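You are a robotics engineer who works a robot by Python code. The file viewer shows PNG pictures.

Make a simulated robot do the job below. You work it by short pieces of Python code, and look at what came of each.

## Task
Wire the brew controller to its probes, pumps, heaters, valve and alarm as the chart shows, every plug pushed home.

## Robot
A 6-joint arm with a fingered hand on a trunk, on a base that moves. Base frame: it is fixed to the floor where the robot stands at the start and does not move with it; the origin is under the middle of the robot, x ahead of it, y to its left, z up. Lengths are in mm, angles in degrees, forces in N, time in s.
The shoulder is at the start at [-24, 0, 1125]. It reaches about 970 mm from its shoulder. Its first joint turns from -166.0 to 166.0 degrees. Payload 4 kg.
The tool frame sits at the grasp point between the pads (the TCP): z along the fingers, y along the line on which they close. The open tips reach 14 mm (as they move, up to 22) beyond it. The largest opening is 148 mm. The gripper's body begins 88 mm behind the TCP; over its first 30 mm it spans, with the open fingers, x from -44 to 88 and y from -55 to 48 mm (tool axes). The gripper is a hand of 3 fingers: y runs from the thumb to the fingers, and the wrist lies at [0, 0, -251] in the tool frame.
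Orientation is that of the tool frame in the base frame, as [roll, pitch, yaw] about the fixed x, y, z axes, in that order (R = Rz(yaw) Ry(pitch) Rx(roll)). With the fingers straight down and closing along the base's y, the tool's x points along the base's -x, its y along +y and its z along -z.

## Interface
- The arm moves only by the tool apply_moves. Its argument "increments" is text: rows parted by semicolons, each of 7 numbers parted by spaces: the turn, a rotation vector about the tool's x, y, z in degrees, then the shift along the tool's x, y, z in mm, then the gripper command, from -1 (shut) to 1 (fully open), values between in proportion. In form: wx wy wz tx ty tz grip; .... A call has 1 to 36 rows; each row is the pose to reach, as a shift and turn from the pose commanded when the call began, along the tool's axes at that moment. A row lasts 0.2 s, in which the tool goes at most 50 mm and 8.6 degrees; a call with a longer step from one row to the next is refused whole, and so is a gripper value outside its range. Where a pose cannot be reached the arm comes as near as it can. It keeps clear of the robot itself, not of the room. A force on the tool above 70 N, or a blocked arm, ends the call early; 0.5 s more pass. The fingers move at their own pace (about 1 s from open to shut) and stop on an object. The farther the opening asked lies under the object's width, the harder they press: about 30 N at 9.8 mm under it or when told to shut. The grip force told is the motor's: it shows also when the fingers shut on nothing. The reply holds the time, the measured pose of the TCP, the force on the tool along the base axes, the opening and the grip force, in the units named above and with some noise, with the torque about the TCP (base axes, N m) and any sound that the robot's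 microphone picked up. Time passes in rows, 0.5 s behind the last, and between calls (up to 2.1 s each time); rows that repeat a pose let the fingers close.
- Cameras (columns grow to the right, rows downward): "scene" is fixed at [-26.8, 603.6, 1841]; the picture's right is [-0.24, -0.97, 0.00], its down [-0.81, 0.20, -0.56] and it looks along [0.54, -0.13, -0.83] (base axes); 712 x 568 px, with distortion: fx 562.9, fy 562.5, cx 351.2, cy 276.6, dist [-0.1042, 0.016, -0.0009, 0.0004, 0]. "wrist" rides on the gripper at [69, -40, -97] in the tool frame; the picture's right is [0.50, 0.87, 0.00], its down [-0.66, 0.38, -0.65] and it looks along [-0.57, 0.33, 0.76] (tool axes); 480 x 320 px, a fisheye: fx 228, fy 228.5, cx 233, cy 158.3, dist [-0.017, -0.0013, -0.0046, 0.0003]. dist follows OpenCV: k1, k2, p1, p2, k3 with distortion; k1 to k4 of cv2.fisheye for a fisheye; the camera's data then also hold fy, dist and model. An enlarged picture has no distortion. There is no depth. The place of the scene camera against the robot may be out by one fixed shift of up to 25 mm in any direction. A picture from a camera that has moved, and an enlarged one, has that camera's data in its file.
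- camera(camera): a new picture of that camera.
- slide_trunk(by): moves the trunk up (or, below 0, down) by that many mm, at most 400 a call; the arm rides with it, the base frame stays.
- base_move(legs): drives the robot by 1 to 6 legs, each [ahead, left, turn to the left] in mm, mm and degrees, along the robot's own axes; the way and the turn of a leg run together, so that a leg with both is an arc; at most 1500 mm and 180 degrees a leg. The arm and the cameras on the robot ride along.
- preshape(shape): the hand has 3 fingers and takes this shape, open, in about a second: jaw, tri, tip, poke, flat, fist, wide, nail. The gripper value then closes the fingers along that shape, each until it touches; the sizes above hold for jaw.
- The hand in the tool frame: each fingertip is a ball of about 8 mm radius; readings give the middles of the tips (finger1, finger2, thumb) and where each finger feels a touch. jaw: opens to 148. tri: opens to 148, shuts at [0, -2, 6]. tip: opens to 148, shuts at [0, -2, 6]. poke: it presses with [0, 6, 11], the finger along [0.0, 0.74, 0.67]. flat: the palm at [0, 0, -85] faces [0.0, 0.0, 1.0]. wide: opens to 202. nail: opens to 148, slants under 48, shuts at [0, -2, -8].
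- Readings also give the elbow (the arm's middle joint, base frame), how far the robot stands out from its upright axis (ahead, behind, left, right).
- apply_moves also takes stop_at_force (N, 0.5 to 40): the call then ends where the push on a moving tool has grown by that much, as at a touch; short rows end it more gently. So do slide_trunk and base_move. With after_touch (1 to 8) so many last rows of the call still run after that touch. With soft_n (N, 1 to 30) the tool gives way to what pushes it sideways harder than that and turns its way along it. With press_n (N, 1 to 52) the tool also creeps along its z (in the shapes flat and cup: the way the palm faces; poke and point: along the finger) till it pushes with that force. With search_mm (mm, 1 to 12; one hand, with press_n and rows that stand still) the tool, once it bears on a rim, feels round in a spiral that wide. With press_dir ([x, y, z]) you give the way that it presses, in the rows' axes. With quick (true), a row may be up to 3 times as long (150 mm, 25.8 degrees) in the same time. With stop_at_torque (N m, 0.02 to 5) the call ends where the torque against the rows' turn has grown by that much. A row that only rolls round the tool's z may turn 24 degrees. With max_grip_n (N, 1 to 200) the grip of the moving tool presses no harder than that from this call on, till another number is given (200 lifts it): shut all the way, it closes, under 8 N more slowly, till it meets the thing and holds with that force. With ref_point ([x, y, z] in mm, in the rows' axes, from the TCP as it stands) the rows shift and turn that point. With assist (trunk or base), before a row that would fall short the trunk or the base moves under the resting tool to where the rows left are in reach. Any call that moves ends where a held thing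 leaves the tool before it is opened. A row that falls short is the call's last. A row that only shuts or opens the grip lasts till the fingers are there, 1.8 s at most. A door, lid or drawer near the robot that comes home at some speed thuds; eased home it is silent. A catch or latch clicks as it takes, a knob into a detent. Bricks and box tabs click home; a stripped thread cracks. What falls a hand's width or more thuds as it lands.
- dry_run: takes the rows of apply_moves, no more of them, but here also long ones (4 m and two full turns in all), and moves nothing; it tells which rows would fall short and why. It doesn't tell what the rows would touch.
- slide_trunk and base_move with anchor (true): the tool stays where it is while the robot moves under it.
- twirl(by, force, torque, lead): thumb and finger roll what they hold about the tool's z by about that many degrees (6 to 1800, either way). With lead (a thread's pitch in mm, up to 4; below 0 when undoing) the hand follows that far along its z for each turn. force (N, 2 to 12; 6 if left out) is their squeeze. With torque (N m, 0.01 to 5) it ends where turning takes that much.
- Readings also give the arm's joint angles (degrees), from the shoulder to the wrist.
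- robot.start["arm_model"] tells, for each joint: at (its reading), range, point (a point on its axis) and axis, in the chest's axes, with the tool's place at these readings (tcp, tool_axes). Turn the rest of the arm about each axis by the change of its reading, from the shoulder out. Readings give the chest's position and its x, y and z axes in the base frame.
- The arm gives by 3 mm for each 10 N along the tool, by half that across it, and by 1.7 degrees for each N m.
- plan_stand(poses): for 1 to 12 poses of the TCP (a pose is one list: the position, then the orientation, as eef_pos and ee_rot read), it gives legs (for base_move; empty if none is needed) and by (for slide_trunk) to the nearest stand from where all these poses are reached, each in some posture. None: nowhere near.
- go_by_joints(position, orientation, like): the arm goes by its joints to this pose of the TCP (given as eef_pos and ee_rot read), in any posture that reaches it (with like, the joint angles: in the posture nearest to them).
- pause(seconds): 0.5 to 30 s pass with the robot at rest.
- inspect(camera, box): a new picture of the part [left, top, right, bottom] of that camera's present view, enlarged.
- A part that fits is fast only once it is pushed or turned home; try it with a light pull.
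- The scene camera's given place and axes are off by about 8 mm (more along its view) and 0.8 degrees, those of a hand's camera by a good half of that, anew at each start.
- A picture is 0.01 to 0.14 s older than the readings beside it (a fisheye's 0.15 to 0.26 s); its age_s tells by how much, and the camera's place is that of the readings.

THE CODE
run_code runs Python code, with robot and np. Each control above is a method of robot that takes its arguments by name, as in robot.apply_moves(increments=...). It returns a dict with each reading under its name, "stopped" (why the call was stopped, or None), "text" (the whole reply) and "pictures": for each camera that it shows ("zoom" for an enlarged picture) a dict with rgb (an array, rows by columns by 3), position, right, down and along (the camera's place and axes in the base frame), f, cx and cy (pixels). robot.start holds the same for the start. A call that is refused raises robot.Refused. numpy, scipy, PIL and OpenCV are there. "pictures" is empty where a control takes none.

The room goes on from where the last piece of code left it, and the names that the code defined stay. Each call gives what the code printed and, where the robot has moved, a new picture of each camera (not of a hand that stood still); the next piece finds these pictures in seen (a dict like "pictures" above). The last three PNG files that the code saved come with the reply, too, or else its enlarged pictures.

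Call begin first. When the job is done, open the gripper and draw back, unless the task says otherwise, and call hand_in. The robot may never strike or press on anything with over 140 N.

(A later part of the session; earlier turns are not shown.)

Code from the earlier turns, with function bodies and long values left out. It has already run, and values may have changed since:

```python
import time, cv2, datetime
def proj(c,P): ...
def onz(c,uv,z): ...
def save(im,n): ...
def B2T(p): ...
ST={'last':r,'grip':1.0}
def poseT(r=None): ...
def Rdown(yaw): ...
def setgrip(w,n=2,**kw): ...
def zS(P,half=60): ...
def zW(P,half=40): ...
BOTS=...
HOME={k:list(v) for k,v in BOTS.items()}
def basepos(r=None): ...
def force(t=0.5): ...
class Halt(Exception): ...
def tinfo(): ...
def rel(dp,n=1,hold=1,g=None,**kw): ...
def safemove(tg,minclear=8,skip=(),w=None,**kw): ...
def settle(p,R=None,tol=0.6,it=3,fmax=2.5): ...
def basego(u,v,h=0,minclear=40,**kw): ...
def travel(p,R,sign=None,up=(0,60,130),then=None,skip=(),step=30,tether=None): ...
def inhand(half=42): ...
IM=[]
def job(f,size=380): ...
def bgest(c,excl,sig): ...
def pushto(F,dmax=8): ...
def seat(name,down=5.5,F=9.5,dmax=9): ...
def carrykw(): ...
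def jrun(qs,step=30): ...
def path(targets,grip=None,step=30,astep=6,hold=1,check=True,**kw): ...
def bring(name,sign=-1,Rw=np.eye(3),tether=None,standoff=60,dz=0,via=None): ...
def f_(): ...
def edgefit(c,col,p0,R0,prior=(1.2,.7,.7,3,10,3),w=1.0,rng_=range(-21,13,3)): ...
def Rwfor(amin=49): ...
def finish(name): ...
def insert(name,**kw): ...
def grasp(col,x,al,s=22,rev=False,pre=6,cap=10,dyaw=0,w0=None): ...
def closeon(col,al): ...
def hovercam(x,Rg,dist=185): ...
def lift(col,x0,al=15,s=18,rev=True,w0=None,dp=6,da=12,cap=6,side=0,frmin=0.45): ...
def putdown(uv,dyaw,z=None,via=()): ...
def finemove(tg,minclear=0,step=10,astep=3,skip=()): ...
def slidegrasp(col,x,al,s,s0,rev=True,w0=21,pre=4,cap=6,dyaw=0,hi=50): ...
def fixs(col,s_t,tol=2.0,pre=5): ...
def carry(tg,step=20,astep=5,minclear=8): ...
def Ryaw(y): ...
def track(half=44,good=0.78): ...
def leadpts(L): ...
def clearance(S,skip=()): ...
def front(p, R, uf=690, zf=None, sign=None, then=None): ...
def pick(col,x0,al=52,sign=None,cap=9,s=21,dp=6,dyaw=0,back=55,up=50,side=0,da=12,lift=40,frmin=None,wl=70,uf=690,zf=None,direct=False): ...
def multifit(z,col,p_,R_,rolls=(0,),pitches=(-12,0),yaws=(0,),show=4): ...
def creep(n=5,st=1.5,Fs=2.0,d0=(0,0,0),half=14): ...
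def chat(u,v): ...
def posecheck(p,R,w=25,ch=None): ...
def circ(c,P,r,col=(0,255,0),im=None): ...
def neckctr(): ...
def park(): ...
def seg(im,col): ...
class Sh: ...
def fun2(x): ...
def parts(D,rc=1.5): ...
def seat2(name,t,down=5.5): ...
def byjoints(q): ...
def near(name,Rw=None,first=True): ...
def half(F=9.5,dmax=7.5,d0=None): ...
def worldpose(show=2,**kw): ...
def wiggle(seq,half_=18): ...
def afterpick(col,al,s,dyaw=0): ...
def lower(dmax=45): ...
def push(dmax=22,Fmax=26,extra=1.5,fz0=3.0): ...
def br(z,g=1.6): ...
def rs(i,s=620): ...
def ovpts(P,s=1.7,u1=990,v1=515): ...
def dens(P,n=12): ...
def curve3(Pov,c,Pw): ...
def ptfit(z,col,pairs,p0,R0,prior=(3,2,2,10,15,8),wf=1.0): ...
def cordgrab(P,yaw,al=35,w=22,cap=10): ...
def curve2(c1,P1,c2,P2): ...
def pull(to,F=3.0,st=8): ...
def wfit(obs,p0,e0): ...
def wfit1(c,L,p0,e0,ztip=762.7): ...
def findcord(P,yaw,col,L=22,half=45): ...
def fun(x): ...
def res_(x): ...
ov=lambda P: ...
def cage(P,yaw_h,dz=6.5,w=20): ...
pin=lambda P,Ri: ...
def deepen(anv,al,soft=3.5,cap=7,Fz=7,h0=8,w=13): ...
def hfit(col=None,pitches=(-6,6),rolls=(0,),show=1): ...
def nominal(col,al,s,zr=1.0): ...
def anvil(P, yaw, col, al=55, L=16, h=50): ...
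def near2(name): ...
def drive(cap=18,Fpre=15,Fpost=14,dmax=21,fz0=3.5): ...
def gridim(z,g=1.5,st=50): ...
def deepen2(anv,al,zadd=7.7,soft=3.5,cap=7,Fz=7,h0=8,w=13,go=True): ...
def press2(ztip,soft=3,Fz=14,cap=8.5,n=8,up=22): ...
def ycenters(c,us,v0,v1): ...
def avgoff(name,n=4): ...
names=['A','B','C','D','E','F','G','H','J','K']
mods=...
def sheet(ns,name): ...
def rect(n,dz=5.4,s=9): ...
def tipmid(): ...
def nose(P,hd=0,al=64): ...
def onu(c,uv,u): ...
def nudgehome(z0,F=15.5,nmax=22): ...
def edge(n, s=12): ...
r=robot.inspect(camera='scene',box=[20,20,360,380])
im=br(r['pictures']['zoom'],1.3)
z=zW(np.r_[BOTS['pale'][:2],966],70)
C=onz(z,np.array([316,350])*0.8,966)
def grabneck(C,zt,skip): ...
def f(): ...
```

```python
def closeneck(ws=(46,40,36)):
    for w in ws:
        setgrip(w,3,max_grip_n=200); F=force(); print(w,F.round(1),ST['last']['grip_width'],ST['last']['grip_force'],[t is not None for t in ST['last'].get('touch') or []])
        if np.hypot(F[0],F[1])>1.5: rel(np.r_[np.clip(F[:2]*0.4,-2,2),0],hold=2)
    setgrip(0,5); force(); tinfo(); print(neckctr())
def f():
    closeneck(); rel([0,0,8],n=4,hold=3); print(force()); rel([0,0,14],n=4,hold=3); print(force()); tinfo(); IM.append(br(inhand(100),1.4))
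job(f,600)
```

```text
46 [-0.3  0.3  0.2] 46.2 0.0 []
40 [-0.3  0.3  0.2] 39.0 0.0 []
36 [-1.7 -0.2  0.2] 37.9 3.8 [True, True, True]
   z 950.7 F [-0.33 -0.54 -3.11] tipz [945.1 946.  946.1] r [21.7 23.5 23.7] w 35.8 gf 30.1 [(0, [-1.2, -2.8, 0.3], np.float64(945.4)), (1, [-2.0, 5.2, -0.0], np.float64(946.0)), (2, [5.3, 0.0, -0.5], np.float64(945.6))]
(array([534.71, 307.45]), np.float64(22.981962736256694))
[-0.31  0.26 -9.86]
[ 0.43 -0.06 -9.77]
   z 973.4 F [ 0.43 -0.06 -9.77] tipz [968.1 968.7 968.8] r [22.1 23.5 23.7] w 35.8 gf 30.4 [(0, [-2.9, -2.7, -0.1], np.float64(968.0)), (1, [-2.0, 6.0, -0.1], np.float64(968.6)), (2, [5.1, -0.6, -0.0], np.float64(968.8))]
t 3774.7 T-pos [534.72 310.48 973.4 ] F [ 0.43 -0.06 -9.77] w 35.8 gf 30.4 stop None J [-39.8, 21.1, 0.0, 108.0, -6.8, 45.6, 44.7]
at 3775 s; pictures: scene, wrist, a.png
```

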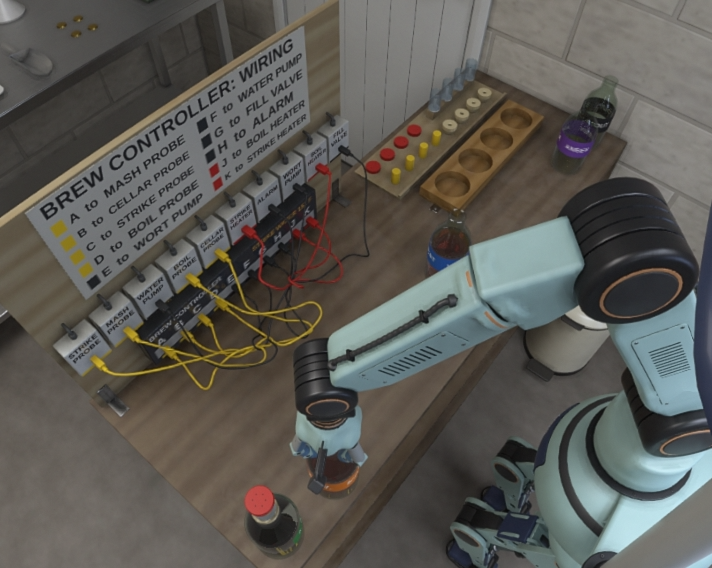

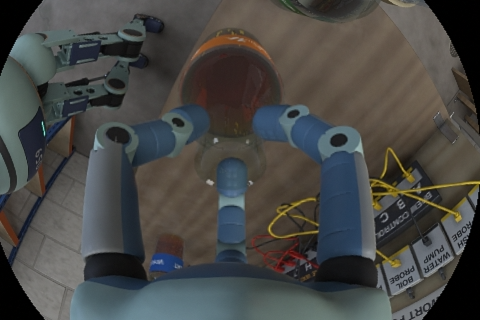

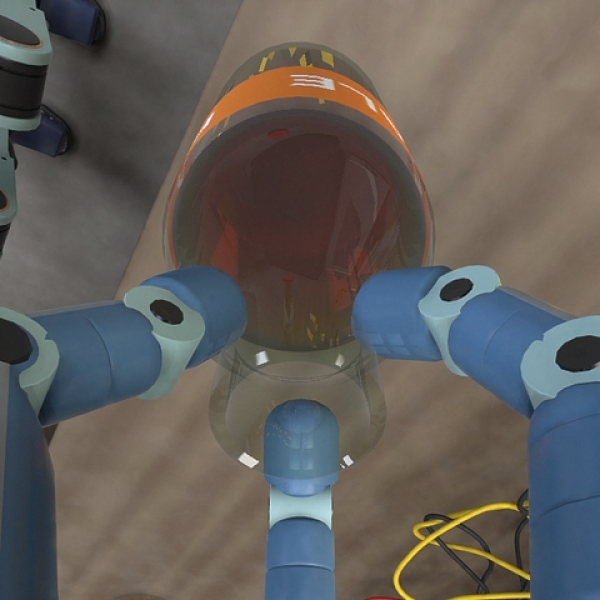

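```python
def f():
    R=Rdown(0)
    safemove([(np.array([545,295,990.]),R),(np.array([610,190,990.]),R),(np.array([680,30,990.]),R),(np.array([722,-105,990.]),R),(np.array([735,-125,975.]),R)],step=15,skip=('pale',)); print(force(1.0)); tinfo()
    IM.append(br(zS([790,-125,800],55),1.4))
job(f,700)
```

```text
[ -0.12  -0.02 -10.08]
   z 975.0 F [ -0.12  -0.02 -10.08] tipz [969.2 970.7 970. ] r [22.1 22.4 23.3] w 35.0 gf 30.1 [(0, [-3.0, -2.3, 0.6], np.float64(969.8)), (1, [-1.2, 2.8, -1.1], np.float64(969.6)), (2, [4.6, -0.8, -0.4], np.float64(969.6))]
t 3783.7 T-pos [ 736.17 -128.04  975.  ] F [ -0.12  -0.02 -10.08] w 35.0 gf 30.1 stop None J [14.5, 33.9, 0.0, 81.8, 2.0, 57.1, -15.1]
at 3784 s; pictures: scene, wrist, a.png
```

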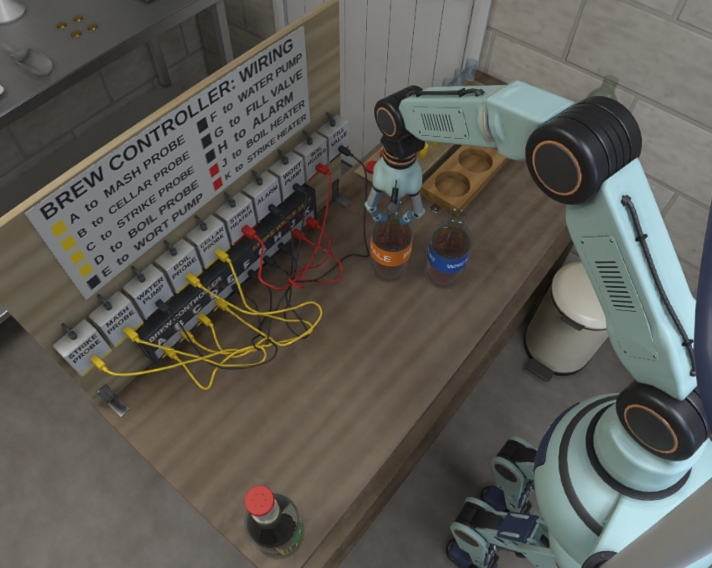

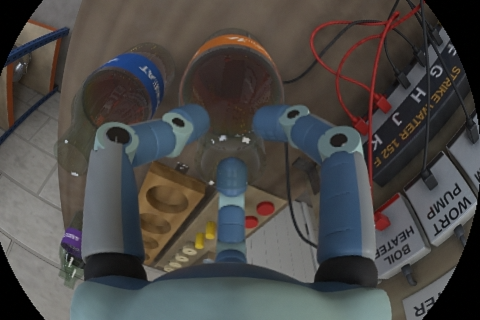

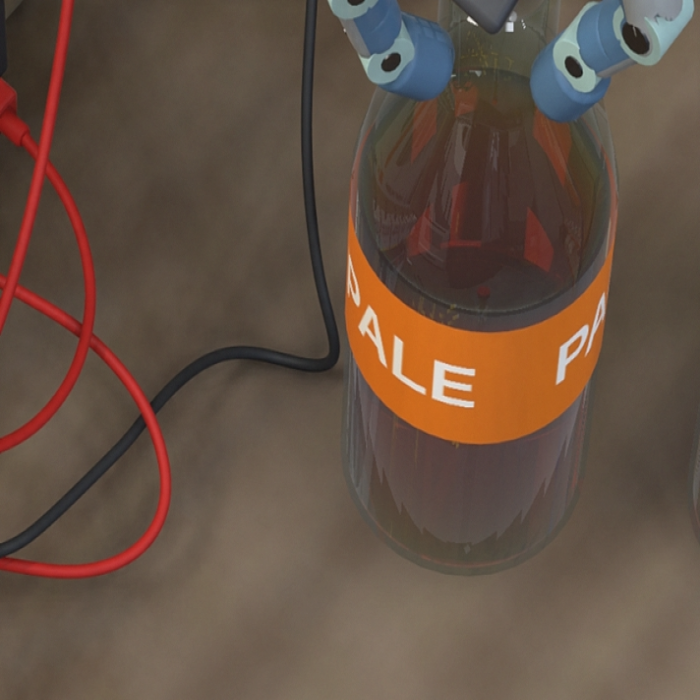

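```python
def f():
    rel([0,0,956-poseT()[0][2]],n=5,hold=3)
    for k in range(10):
        r=rel([0,0,-1.0],hold=3); F=B2T(r['mean force']); print(poseT()[0].round(1),F.round(1))
        if F[2]>-8.0: break
    rel([0,0,2.3],hold=3); print(poseT()[0].round(1),force().round(1))
    for k in range(3):
        r=rel([14,-0.5,0],n=4,hold=3); print(poseT()[0].round(1),B2T(r['mean force']).round(1))
    IM.append(br(zS([810,-125,800],55),1.4))
job(f,700)
```

```text
[ 735.2 -127.7  955.4] [ -0.2  -0.2 -10.5]
[ 735.7 -127.   953.6] [ 0.3  0.2 -9.8]
[ 736.  -127.3  951.3] [ -0.5   0.1 -10. ]
[ 735.5 -126.4  952.3] [ 0.4 -0.5 -7.2]
[ 736.  -126.5  952.8] [ -0.1  -0.1 -10. ]
[ 749.1 -127.3  953.1] [  0.1   0.3 -10.2]
[ 762.7 -128.1  952.4] [-0.1  0.1 -9.9]
[ 776.9 -128.8  952.8] [ 0.3  0.  -9.9]
t 3794.8 T-pos [ 776.89 -128.82  952.8 ] F [ 0.3   0.01 -9.86] w 35.0 gf 30.0 stop None J [13.7, 41.4, 0.0, 71.1, 2.3, 60.1, -14.4]
at 3795 s; pictures: scene, wrist, a.png
```

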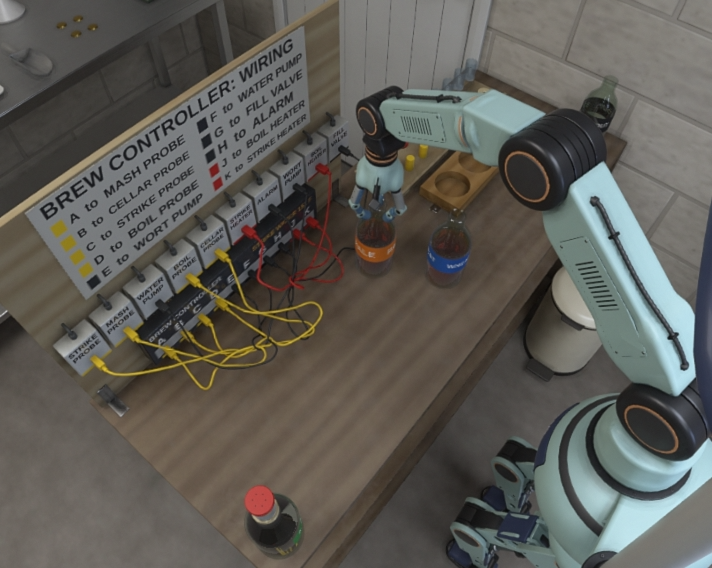

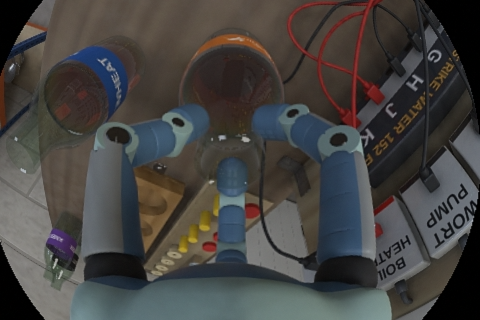

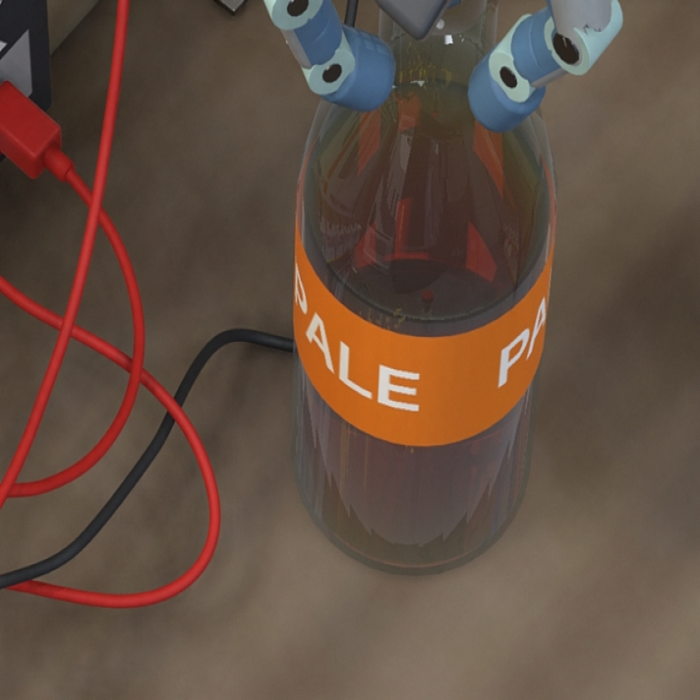

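```python
def f():
    for k in range(3):
        r=rel([17,1,0],n=5,hold=3); F=B2T(r['mean force']); print(poseT()[0].round(1),F.round(1))
        if np.hypot(F[0],F[1])>2: break
    print(neckctr()); IM.append(br(zS([840,-125,810],55),1.4)); IM.append(br(zW([865,-130,800],90),1.6))
job(f,700)
```

```text
[ 793.7 -127.4  953.8] [  0.1  -0.2 -10. ]
[ 810.3 -127.3  954.7] [-0.5 -0.1 -9.8]
[ 826.7 -127.2  953.1] [ -0.1  -0.4 -10.1]
(array([ 825.26, -127.31]), np.float64(22.665255252924098))
t 3800.0 T-pos [ 826.7  -127.21  953.1 ] F [ -0.05  -0.36 -10.09] w 35.0 gf 30.1 stop None J [12.5, 50.7, 0.0, 52.7, 2.0, 69.3, -12.7]
at 3800 s; pictures: scene, wrist, a.png
```

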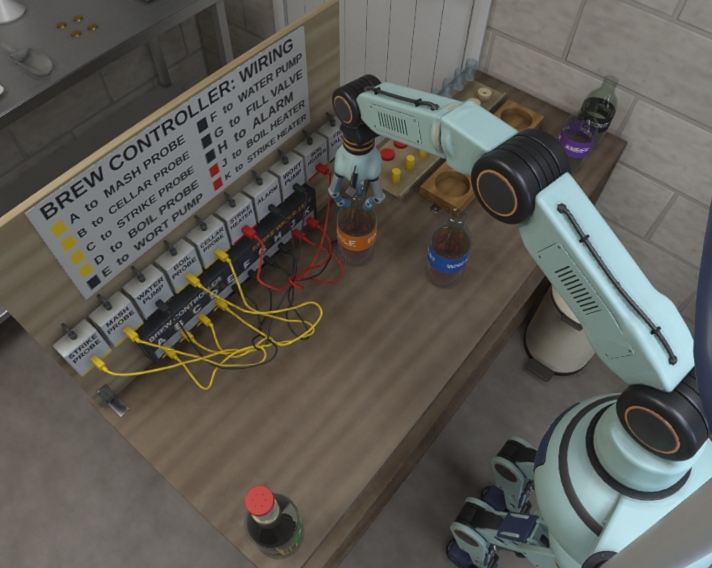

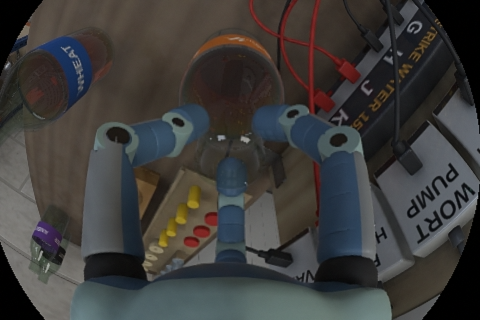

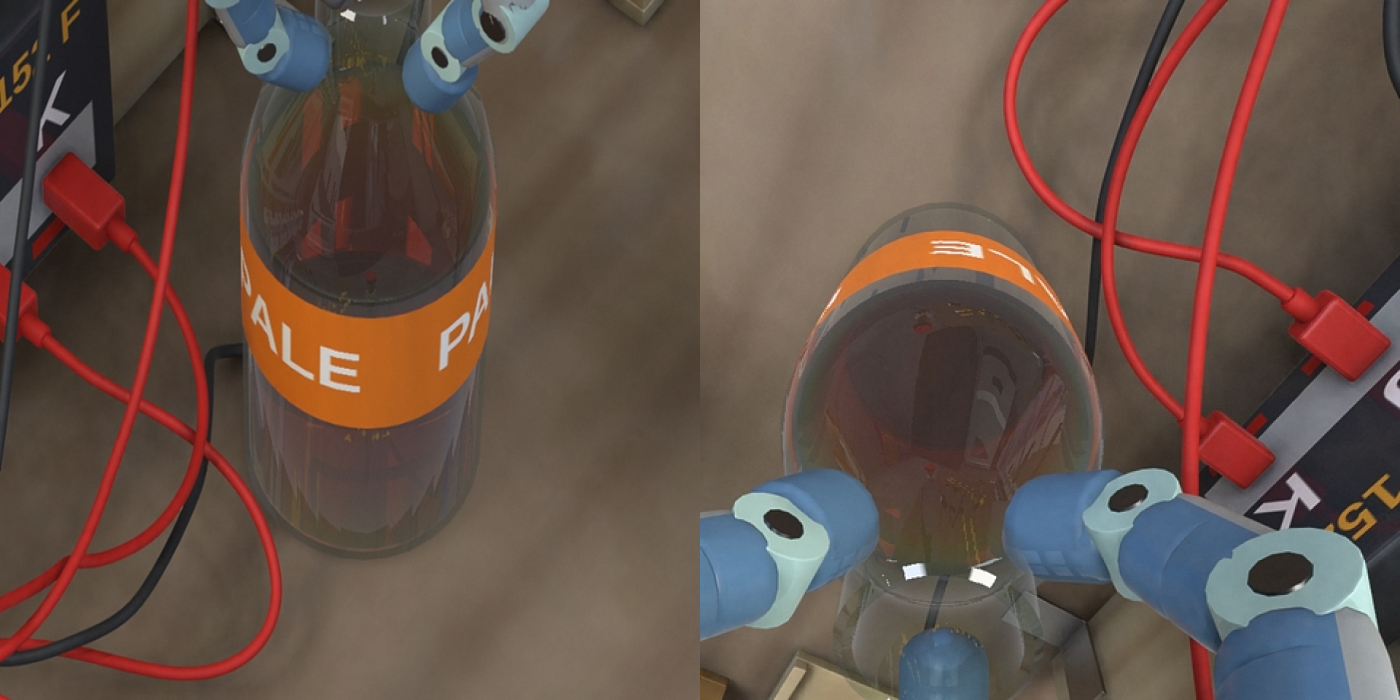

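```python
def lowerbottle(n=12):
    for k in range(n):
        r=rel([0,0,-1.0],hold=3); F=B2T(r['mean force']); print(poseT()[0].round(1),F.round(1))
        if F[2]>-1.0: return True
    raise Halt('not down')
def openneck(ws=(36,44,60,76)):
    for w in ws:
        setgrip(w,3); F=force(); print(w,F.round(1),ST['last']['grip_width'],ST['last']['grip_force'])
def f():
    lowerbottle(); c,r_=neckctr(); print(c,r_); BOTS['pale'][:2]=list(c)
    openneck(); IM.append(br(inhand(100),1.5))
job(f,600)
```

```text
[ 828.2 -125.1  952. ] [-0.5 -0.  -9.5]
[ 827.1 -125.6  952.3] [ 0.9  0.2 -5.9]
[ 827.5 -125.5  952. ] [ 1.   0.3 -3.4]
[ 827.2 -125.9  952.1] [ 1.3  0.8 -2.5]
[ 827.2 -125.9  951.9] [ 1.8  1.2 -0.1]
[ 826.72 -126.14] 22.565329840948042
36 [0.6 0.9 0.1] 37.2 3.7
44 [ 0.1 -0.3 -0.1] 43.2 0.0
60 [0.  0.  0.3] 59.1 0.1
76 [-0.1 -0.5  0.4] 74.8 0.1
t 3812.2 T-pos [ 827.43 -125.75  953.2 ] F [-0.08 -0.48  0.4 ] w 74.8 gf 0.1 stop None J [12.5, 50.8, 0.0, 52.5, 1.9, 69.3, -12.7]
at 3812 s; pictures: scene, wrist, a.png
```

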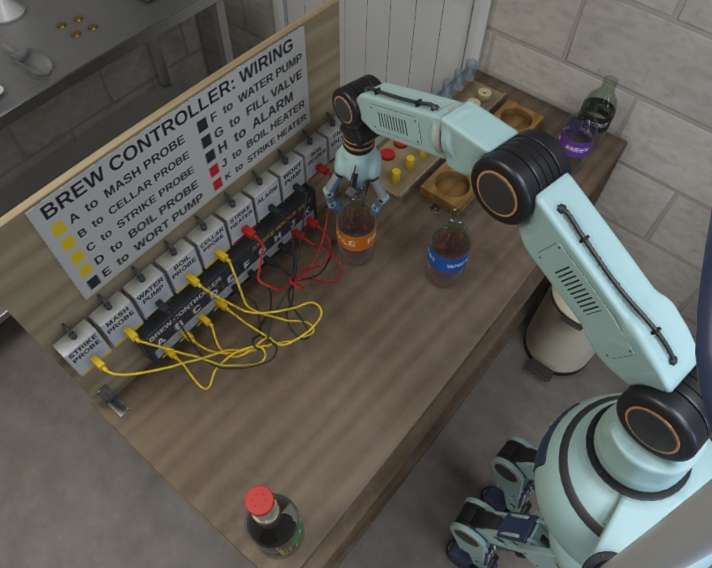

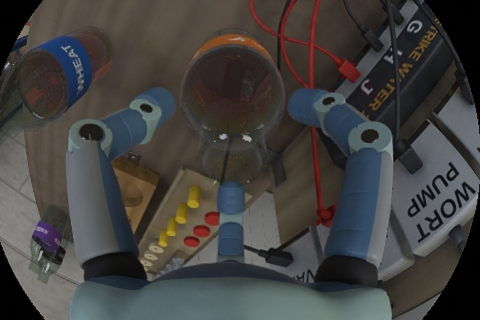

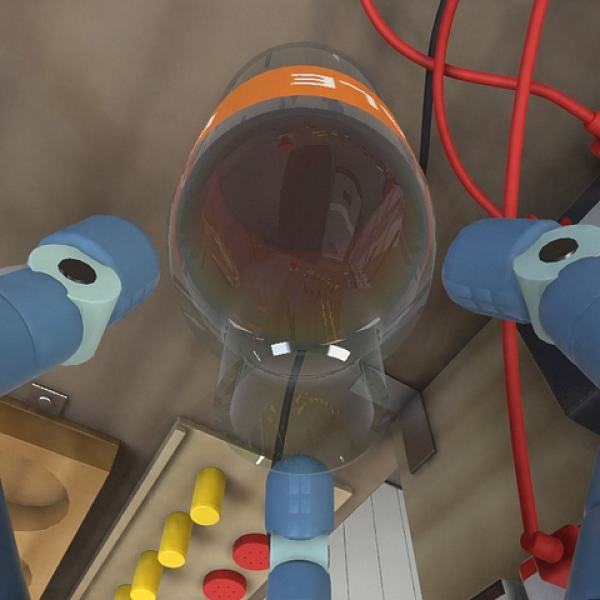

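```python
def f():
    p,R=poseT(); safemove([(p+[0,0,68],R)],step=10,skip=('pale',),stop_at_force=4)
    P=np.r_[BOTS['lager'][:2],1085.]; setgrip(80,2)
    safemove([(np.array([740,-100,1060.]),Rdown(0)),(np.array([600,250,1095.]),Rdown(0)),(P,Rdown(0))],step=25); force()
    z=zW(np.r_[P[:2],1020],70); im=br(z,1.4); ST['zl']=z
    for zz,rr in ((1035,19),):
        for q in proj(z,np.c_[P[0]+rr*np.cos(np.arange(0,6.28,0.3)),P[1]+rr*np.sin(np.arange(0,6.28,0.3)),np.full(21,zz)]): cv2.circle(im,(int(q[0]),int(q[1])),2,(0,255,0),-1)
    IM.append(im); IM.append(br(zS([827,-126,850],55),1.4)); print(posecheck(np.r_[P[:2],955],Rdown(0),w=80))
job(f,600)
```

```text
[([-49, 37, 0, 84, -7, 54, 54], {'lager': 3})]
t 3823.8 T-pos [ 551.34  446.01 1086.4 ] F [ 0.38 -0.26  0.33] w 79.1 gf 0.1 stop None J [-50.5, 29.5, 0.0, 74.5, -6.2, 71.5, 53.1]
at 3824 s; pictures: scene, wrist, a.png
```

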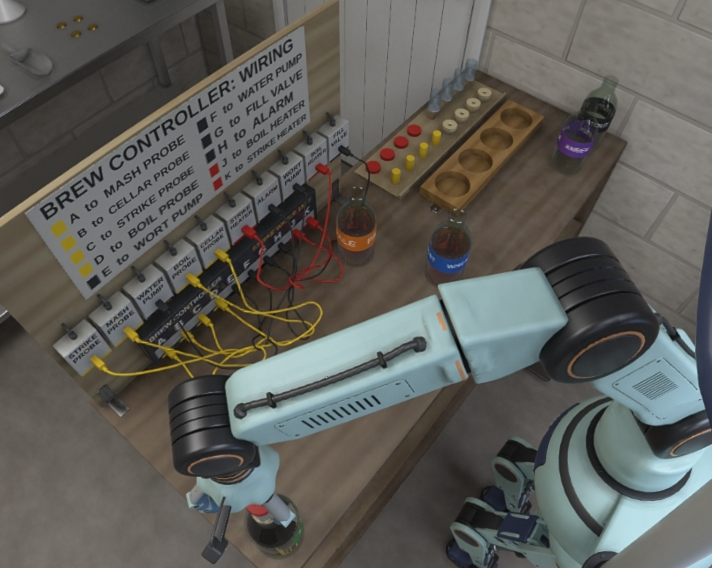

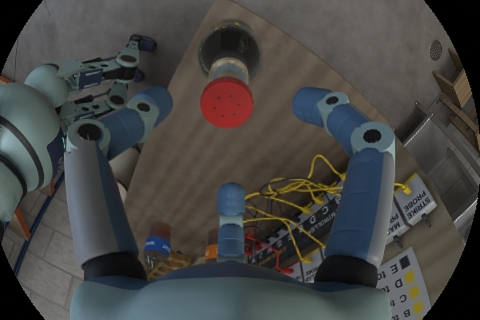

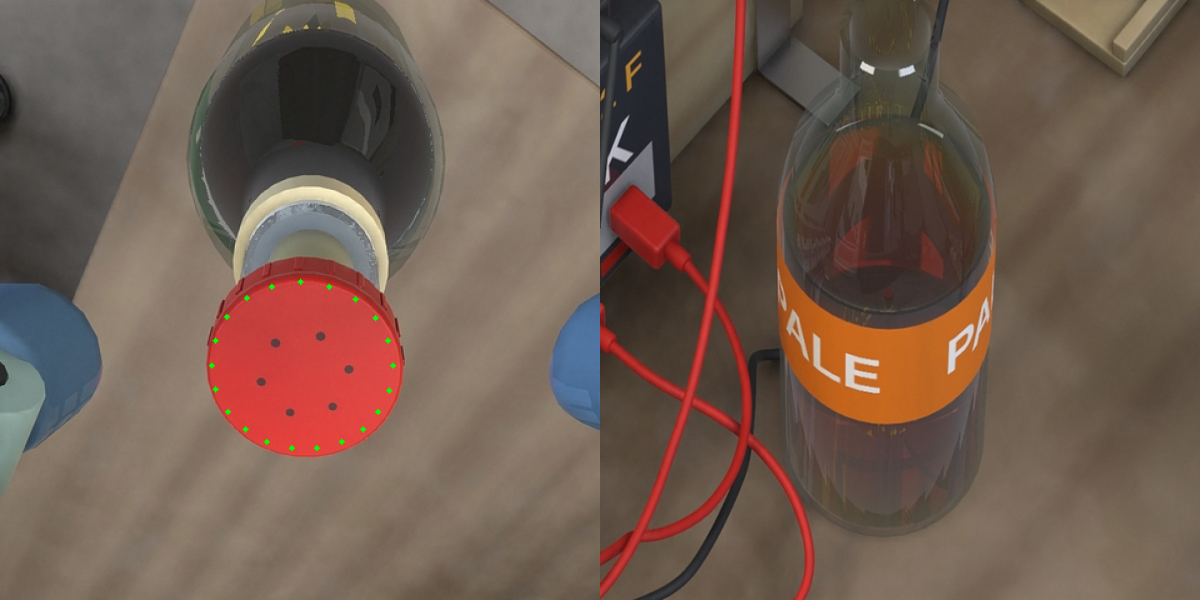

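```python
C=onz(ST['zl'],np.array([305,367])*0.8,1035); print(C)
def f():
    Cc=(C[:2]+BOTS['lager'][:2])/2; R=Rdown(0)
    settle(np.r_[Cc,1070],R); path([(np.r_[Cc,975],R)],step=10,stop_at_force=3); settle(np.r_[Cc,972],R)
    path([(np.r_[Cc,957],R)],step=4,stop_at_force=2); force(); tinfo(); IM.append(br(inhand(110),1.4))
    closeneck((56,46,40,36)); IM.append(br(inhand(110),1.4))
job(f,600)
```

```text
[ 548.76  445.4  1035.  ]
   z 956.8 F [ 0.22 -0.22  0.13] tipz [951.3 950.6 951. ] r [47.2 47.7 46.8] w 79.1 gf 0.1 []
56 [-0.1  0.1  0.4] 56.3 0.1 []
46 [ 0.  -0.1  0.1] 46.0 0.0 []
40 [-0.1  0.3  0.4] 41.0 2.8 [True, False, False]
36 [-0.8  0.5  0.5] 39.1 7.5 [True, True, True]
   z 956.0 F [ 0.08  0.23 -0.19] tipz [951.  952.5 950.6] r [24.  20.7 26.2] w 39.0 gf 21.8 [(0, [-2.8, -3.4, -0.0], np.float64(951.0)), (1, [-1.2, 4.6, -0.1], np.float64(952.5)), (2, [4.8, 1.5, 0.1], np.float64(950.7))]
(array([546.47, 446.52]), np.float64(23.74605337761037))
t 3843.6 T-pos [549.05 444.48 956.  ] F [ 0.08  0.23 -0.19] w 39.0 gf 21.8 stop None J [-49.1, 36.5, 0.0, 84.7, -6.8, 53.9, 53.2]
at 3844 s; pictures: scene, wrist, a.png
```

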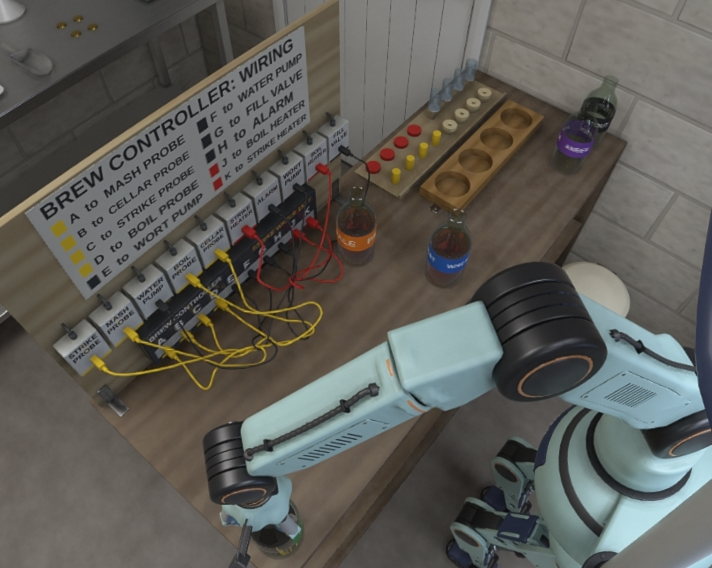

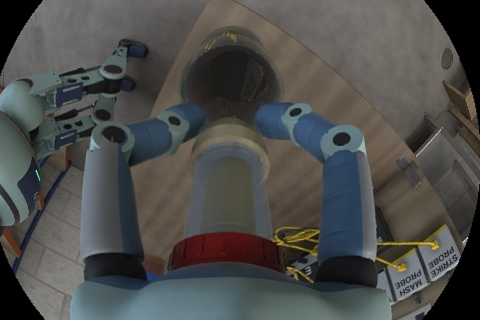

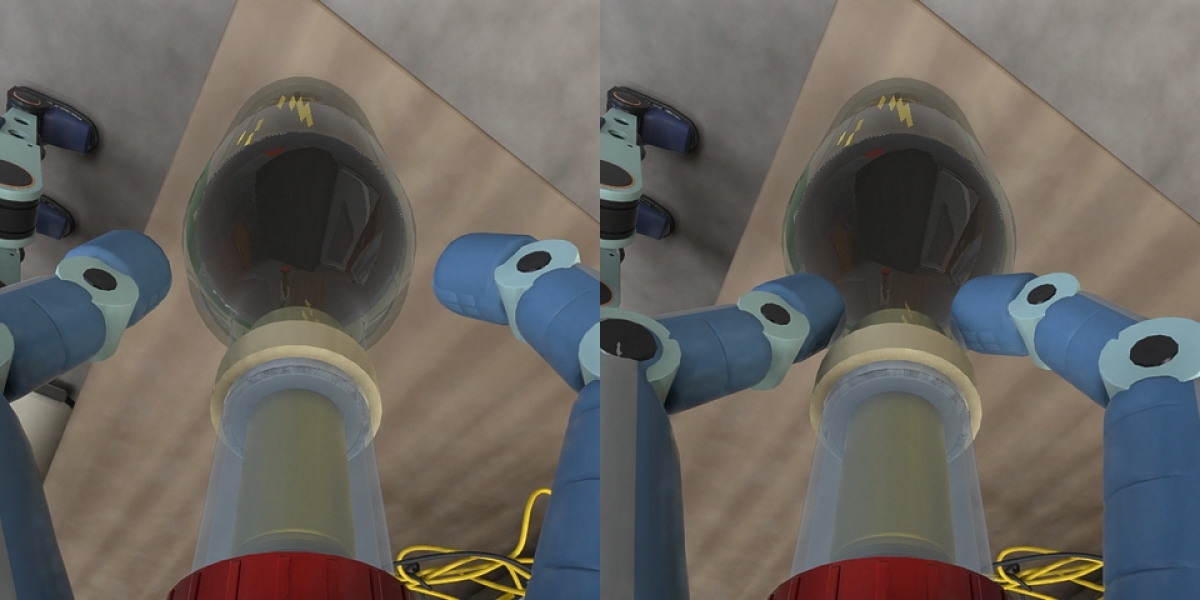

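```python
def f():
    setgrip(0,5); force(); tinfo()
    rel([0,0,8],n=4,hold=3); print(force(1.0)); tinfo(); rel([0,0,14],n=4,hold=3); print(force(1.0)); tinfo(); IM.append(br(inhand(110),1.4))
job(f,600)
```

```text
z 956.0 F [-0.34  0.7  -0.23] tipz [951.  952.5 950.6] r [24.  20.7 26.2] w 39.0 gf 21.0 [(0, [-3.0, -3.8, 0.2], np.float64(951.2)), (1, [-2.2, 4.1, -0.2], np.float64(952.4)), (2, [5.5, 0.6, 0.3], np.float64(950.9))]
[ -0.06  -0.19 -10.61]
   z 960.2 F [ -0.06  -0.19 -10.61] tipz [955.1 956.8 954.8] r [24.  20.7 26.2] w 38.3 gf 30.2 [(0, [-2.6, -3.1, -0.1], np.float64(955.0)), (1, [-1.3, 3.8, -0.2], np.float64(956.6)), (2, [6.0, -0.5, 0.1], np.float64(954.9))]
[  0.21   0.09 -10.43]
   z 979.2 F [  0.21   0.09 -10.43] tipz [974.1 975.8 973.8] r [24.  20.7 26.2] w 38.3 gf 30.0 [(0, [-2.9, -3.9, -0.1], np.float64(974.0)), (1, [-2.0, 4.7, 0.2], np.float64(976.0)), (2, [4.8, 0.1, 0.6], np.float64(974.4))]
t 3850.4 T-pos [549.67 444.14 979.2 ] F [  0.21   0.09 -10.43] w 38.3 gf 30.0 stop None J [-49.3, 34.8, 0.0, 83.7, -6.7, 56.7, 53.1]
at 3850 s; pictures: scene, wrist, a.png
```

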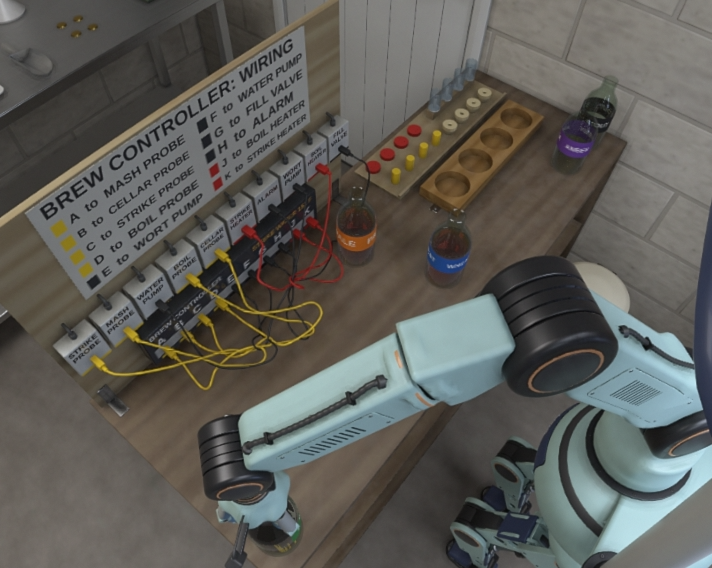

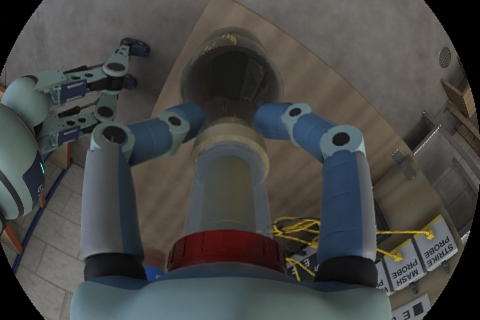

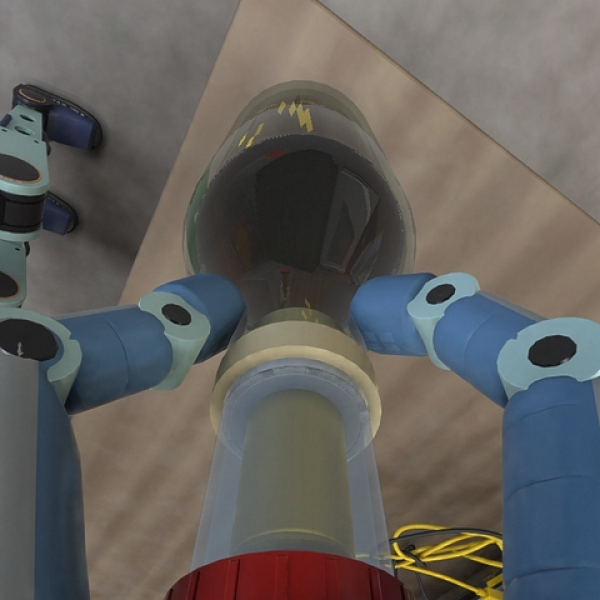

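```python
def f():
    R=Rdown(0); c,_=neckctr(); off=poseT()[0][:2]-c; Hm=np.array(HOME['lager'][:2])+off
    safemove([(np.array([555,425,988.]),R),(np.r_[Hm+[-4,25],988.],R),(np.r_[Hm,975.],R)],step=15,skip=('lager',)); force(1.0)
    p=poseT()[0]; rel(np.r_[Hm-p[:2],960.5-p[2]],n=5,hold=3); print(poseT()[0],force())
    lowerbottle(14); c,r_=neckctr(); print(c,r_); BOTS['lager'][:2]=list(c)
    openneck((38,44,60,80)); IM.append(br(inhand(110),1.5))
job(f,600)
```

```text
[598.71 160.09 961.8 ] [ -0.26  -0.26 -10.87]
[599.6 159.6 962.1] [  0.1   0.1 -10.4]
[599.6 159.6 961.9] [ -0.2   0.  -11. ]
[598.5 161.3 959.1] [ -0.    0.2 -10.6]
[598.9 161.5 958.6] [ -0.2   0.1 -10.6]
[600.  160.9 956.8] [ -0.1  -0.1 -10.6]
[599.5 161.1 956.6] [ 0.1 -0.3 -8.2]
[599.8 160.5 956.4] [ 0.6 -0.2 -6.8]
[599.6 161.1 956.3] [ 1.2 -1.  -3.3]
[599.5 160.5 957.4] [ 1.4 -1.4 -0.8]
[596.57 162.64] 23.46905650617495
38 [ 2.2 -1.4  0.9] 38.8 0.1
44 [ 1.8 -0.5 -1.6] 44.1 0.1
60 [-0.3  0.   0.1] 59.4 0.1
80 [ 0.1 -0.   0.1] 79.6 0.0
t 3873.8 T-pos [600.45 160.4  957.7 ] F [ 0.13 -0.02  0.13] w 79.6 gf 0.0 stop None J [-19.4, 19.4, 0.0, 112.3, -4.2, 41.0, 23.2]
at 3874 s; pictures: scene, wrist, a.png
```

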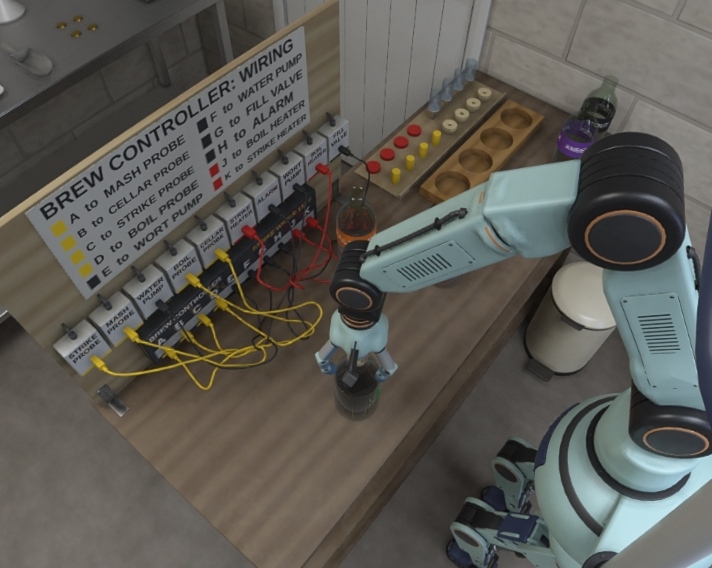

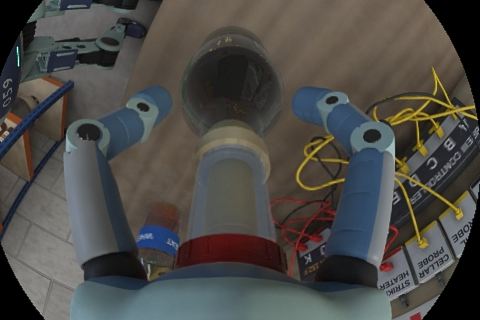

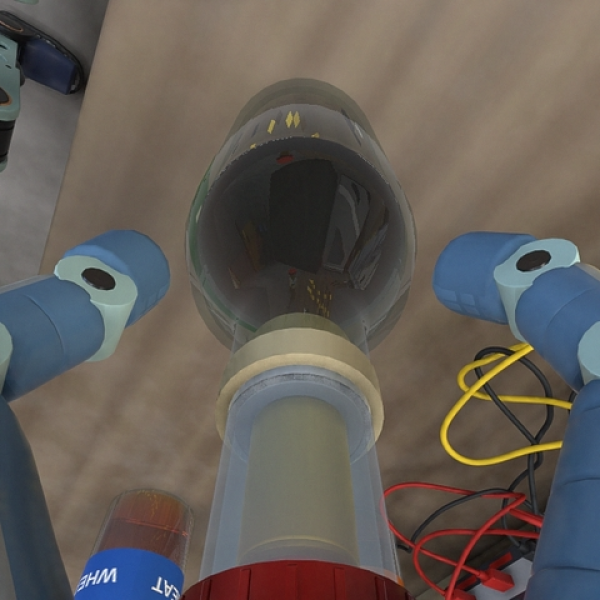

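```python
def f():
    p,R=poseT(); safemove([(p+[0,0,135],R)],step=12,skip=('lager',),stop_at_force=4); print(poseT()[0])
    safemove([(np.array([590,60,1130.]),R),(np.array([520,-330,1150.]),R)],step=25)
    setgrip(148,6); force(1.5)
job(f)
a=robot.start['pictures']['scene']['rgb']; b=robot.camera(camera='scene')['pictures']['scene']['rgb']
cr=lambda i: cv2.resize(np.clip(i[40:450,290:640]*1.3,0,255).astype(np.uint8),None,fx=2.3,fy=2.3,interpolation=cv2.INTER_CUBIC)
save(np.hstack([cr(a),cr(b)]),'s1')
sheet(names,'s2'); sheet(mods,'s3')
```

```text
[ 599.35  159.11 1088.9 ]
t 3888.1 T-pos [ 523.99 -329.68 1147.8 ] F [-0.01 -0.09 -0.09] w 147.9 gf 0.1 stop None J [47.5, 12.5, 0.0, 90.3, 5.9, 71.8, -48.2]
at 3888 s; pictures: scene, wrist, s1.png, s2.png, s3.png
```

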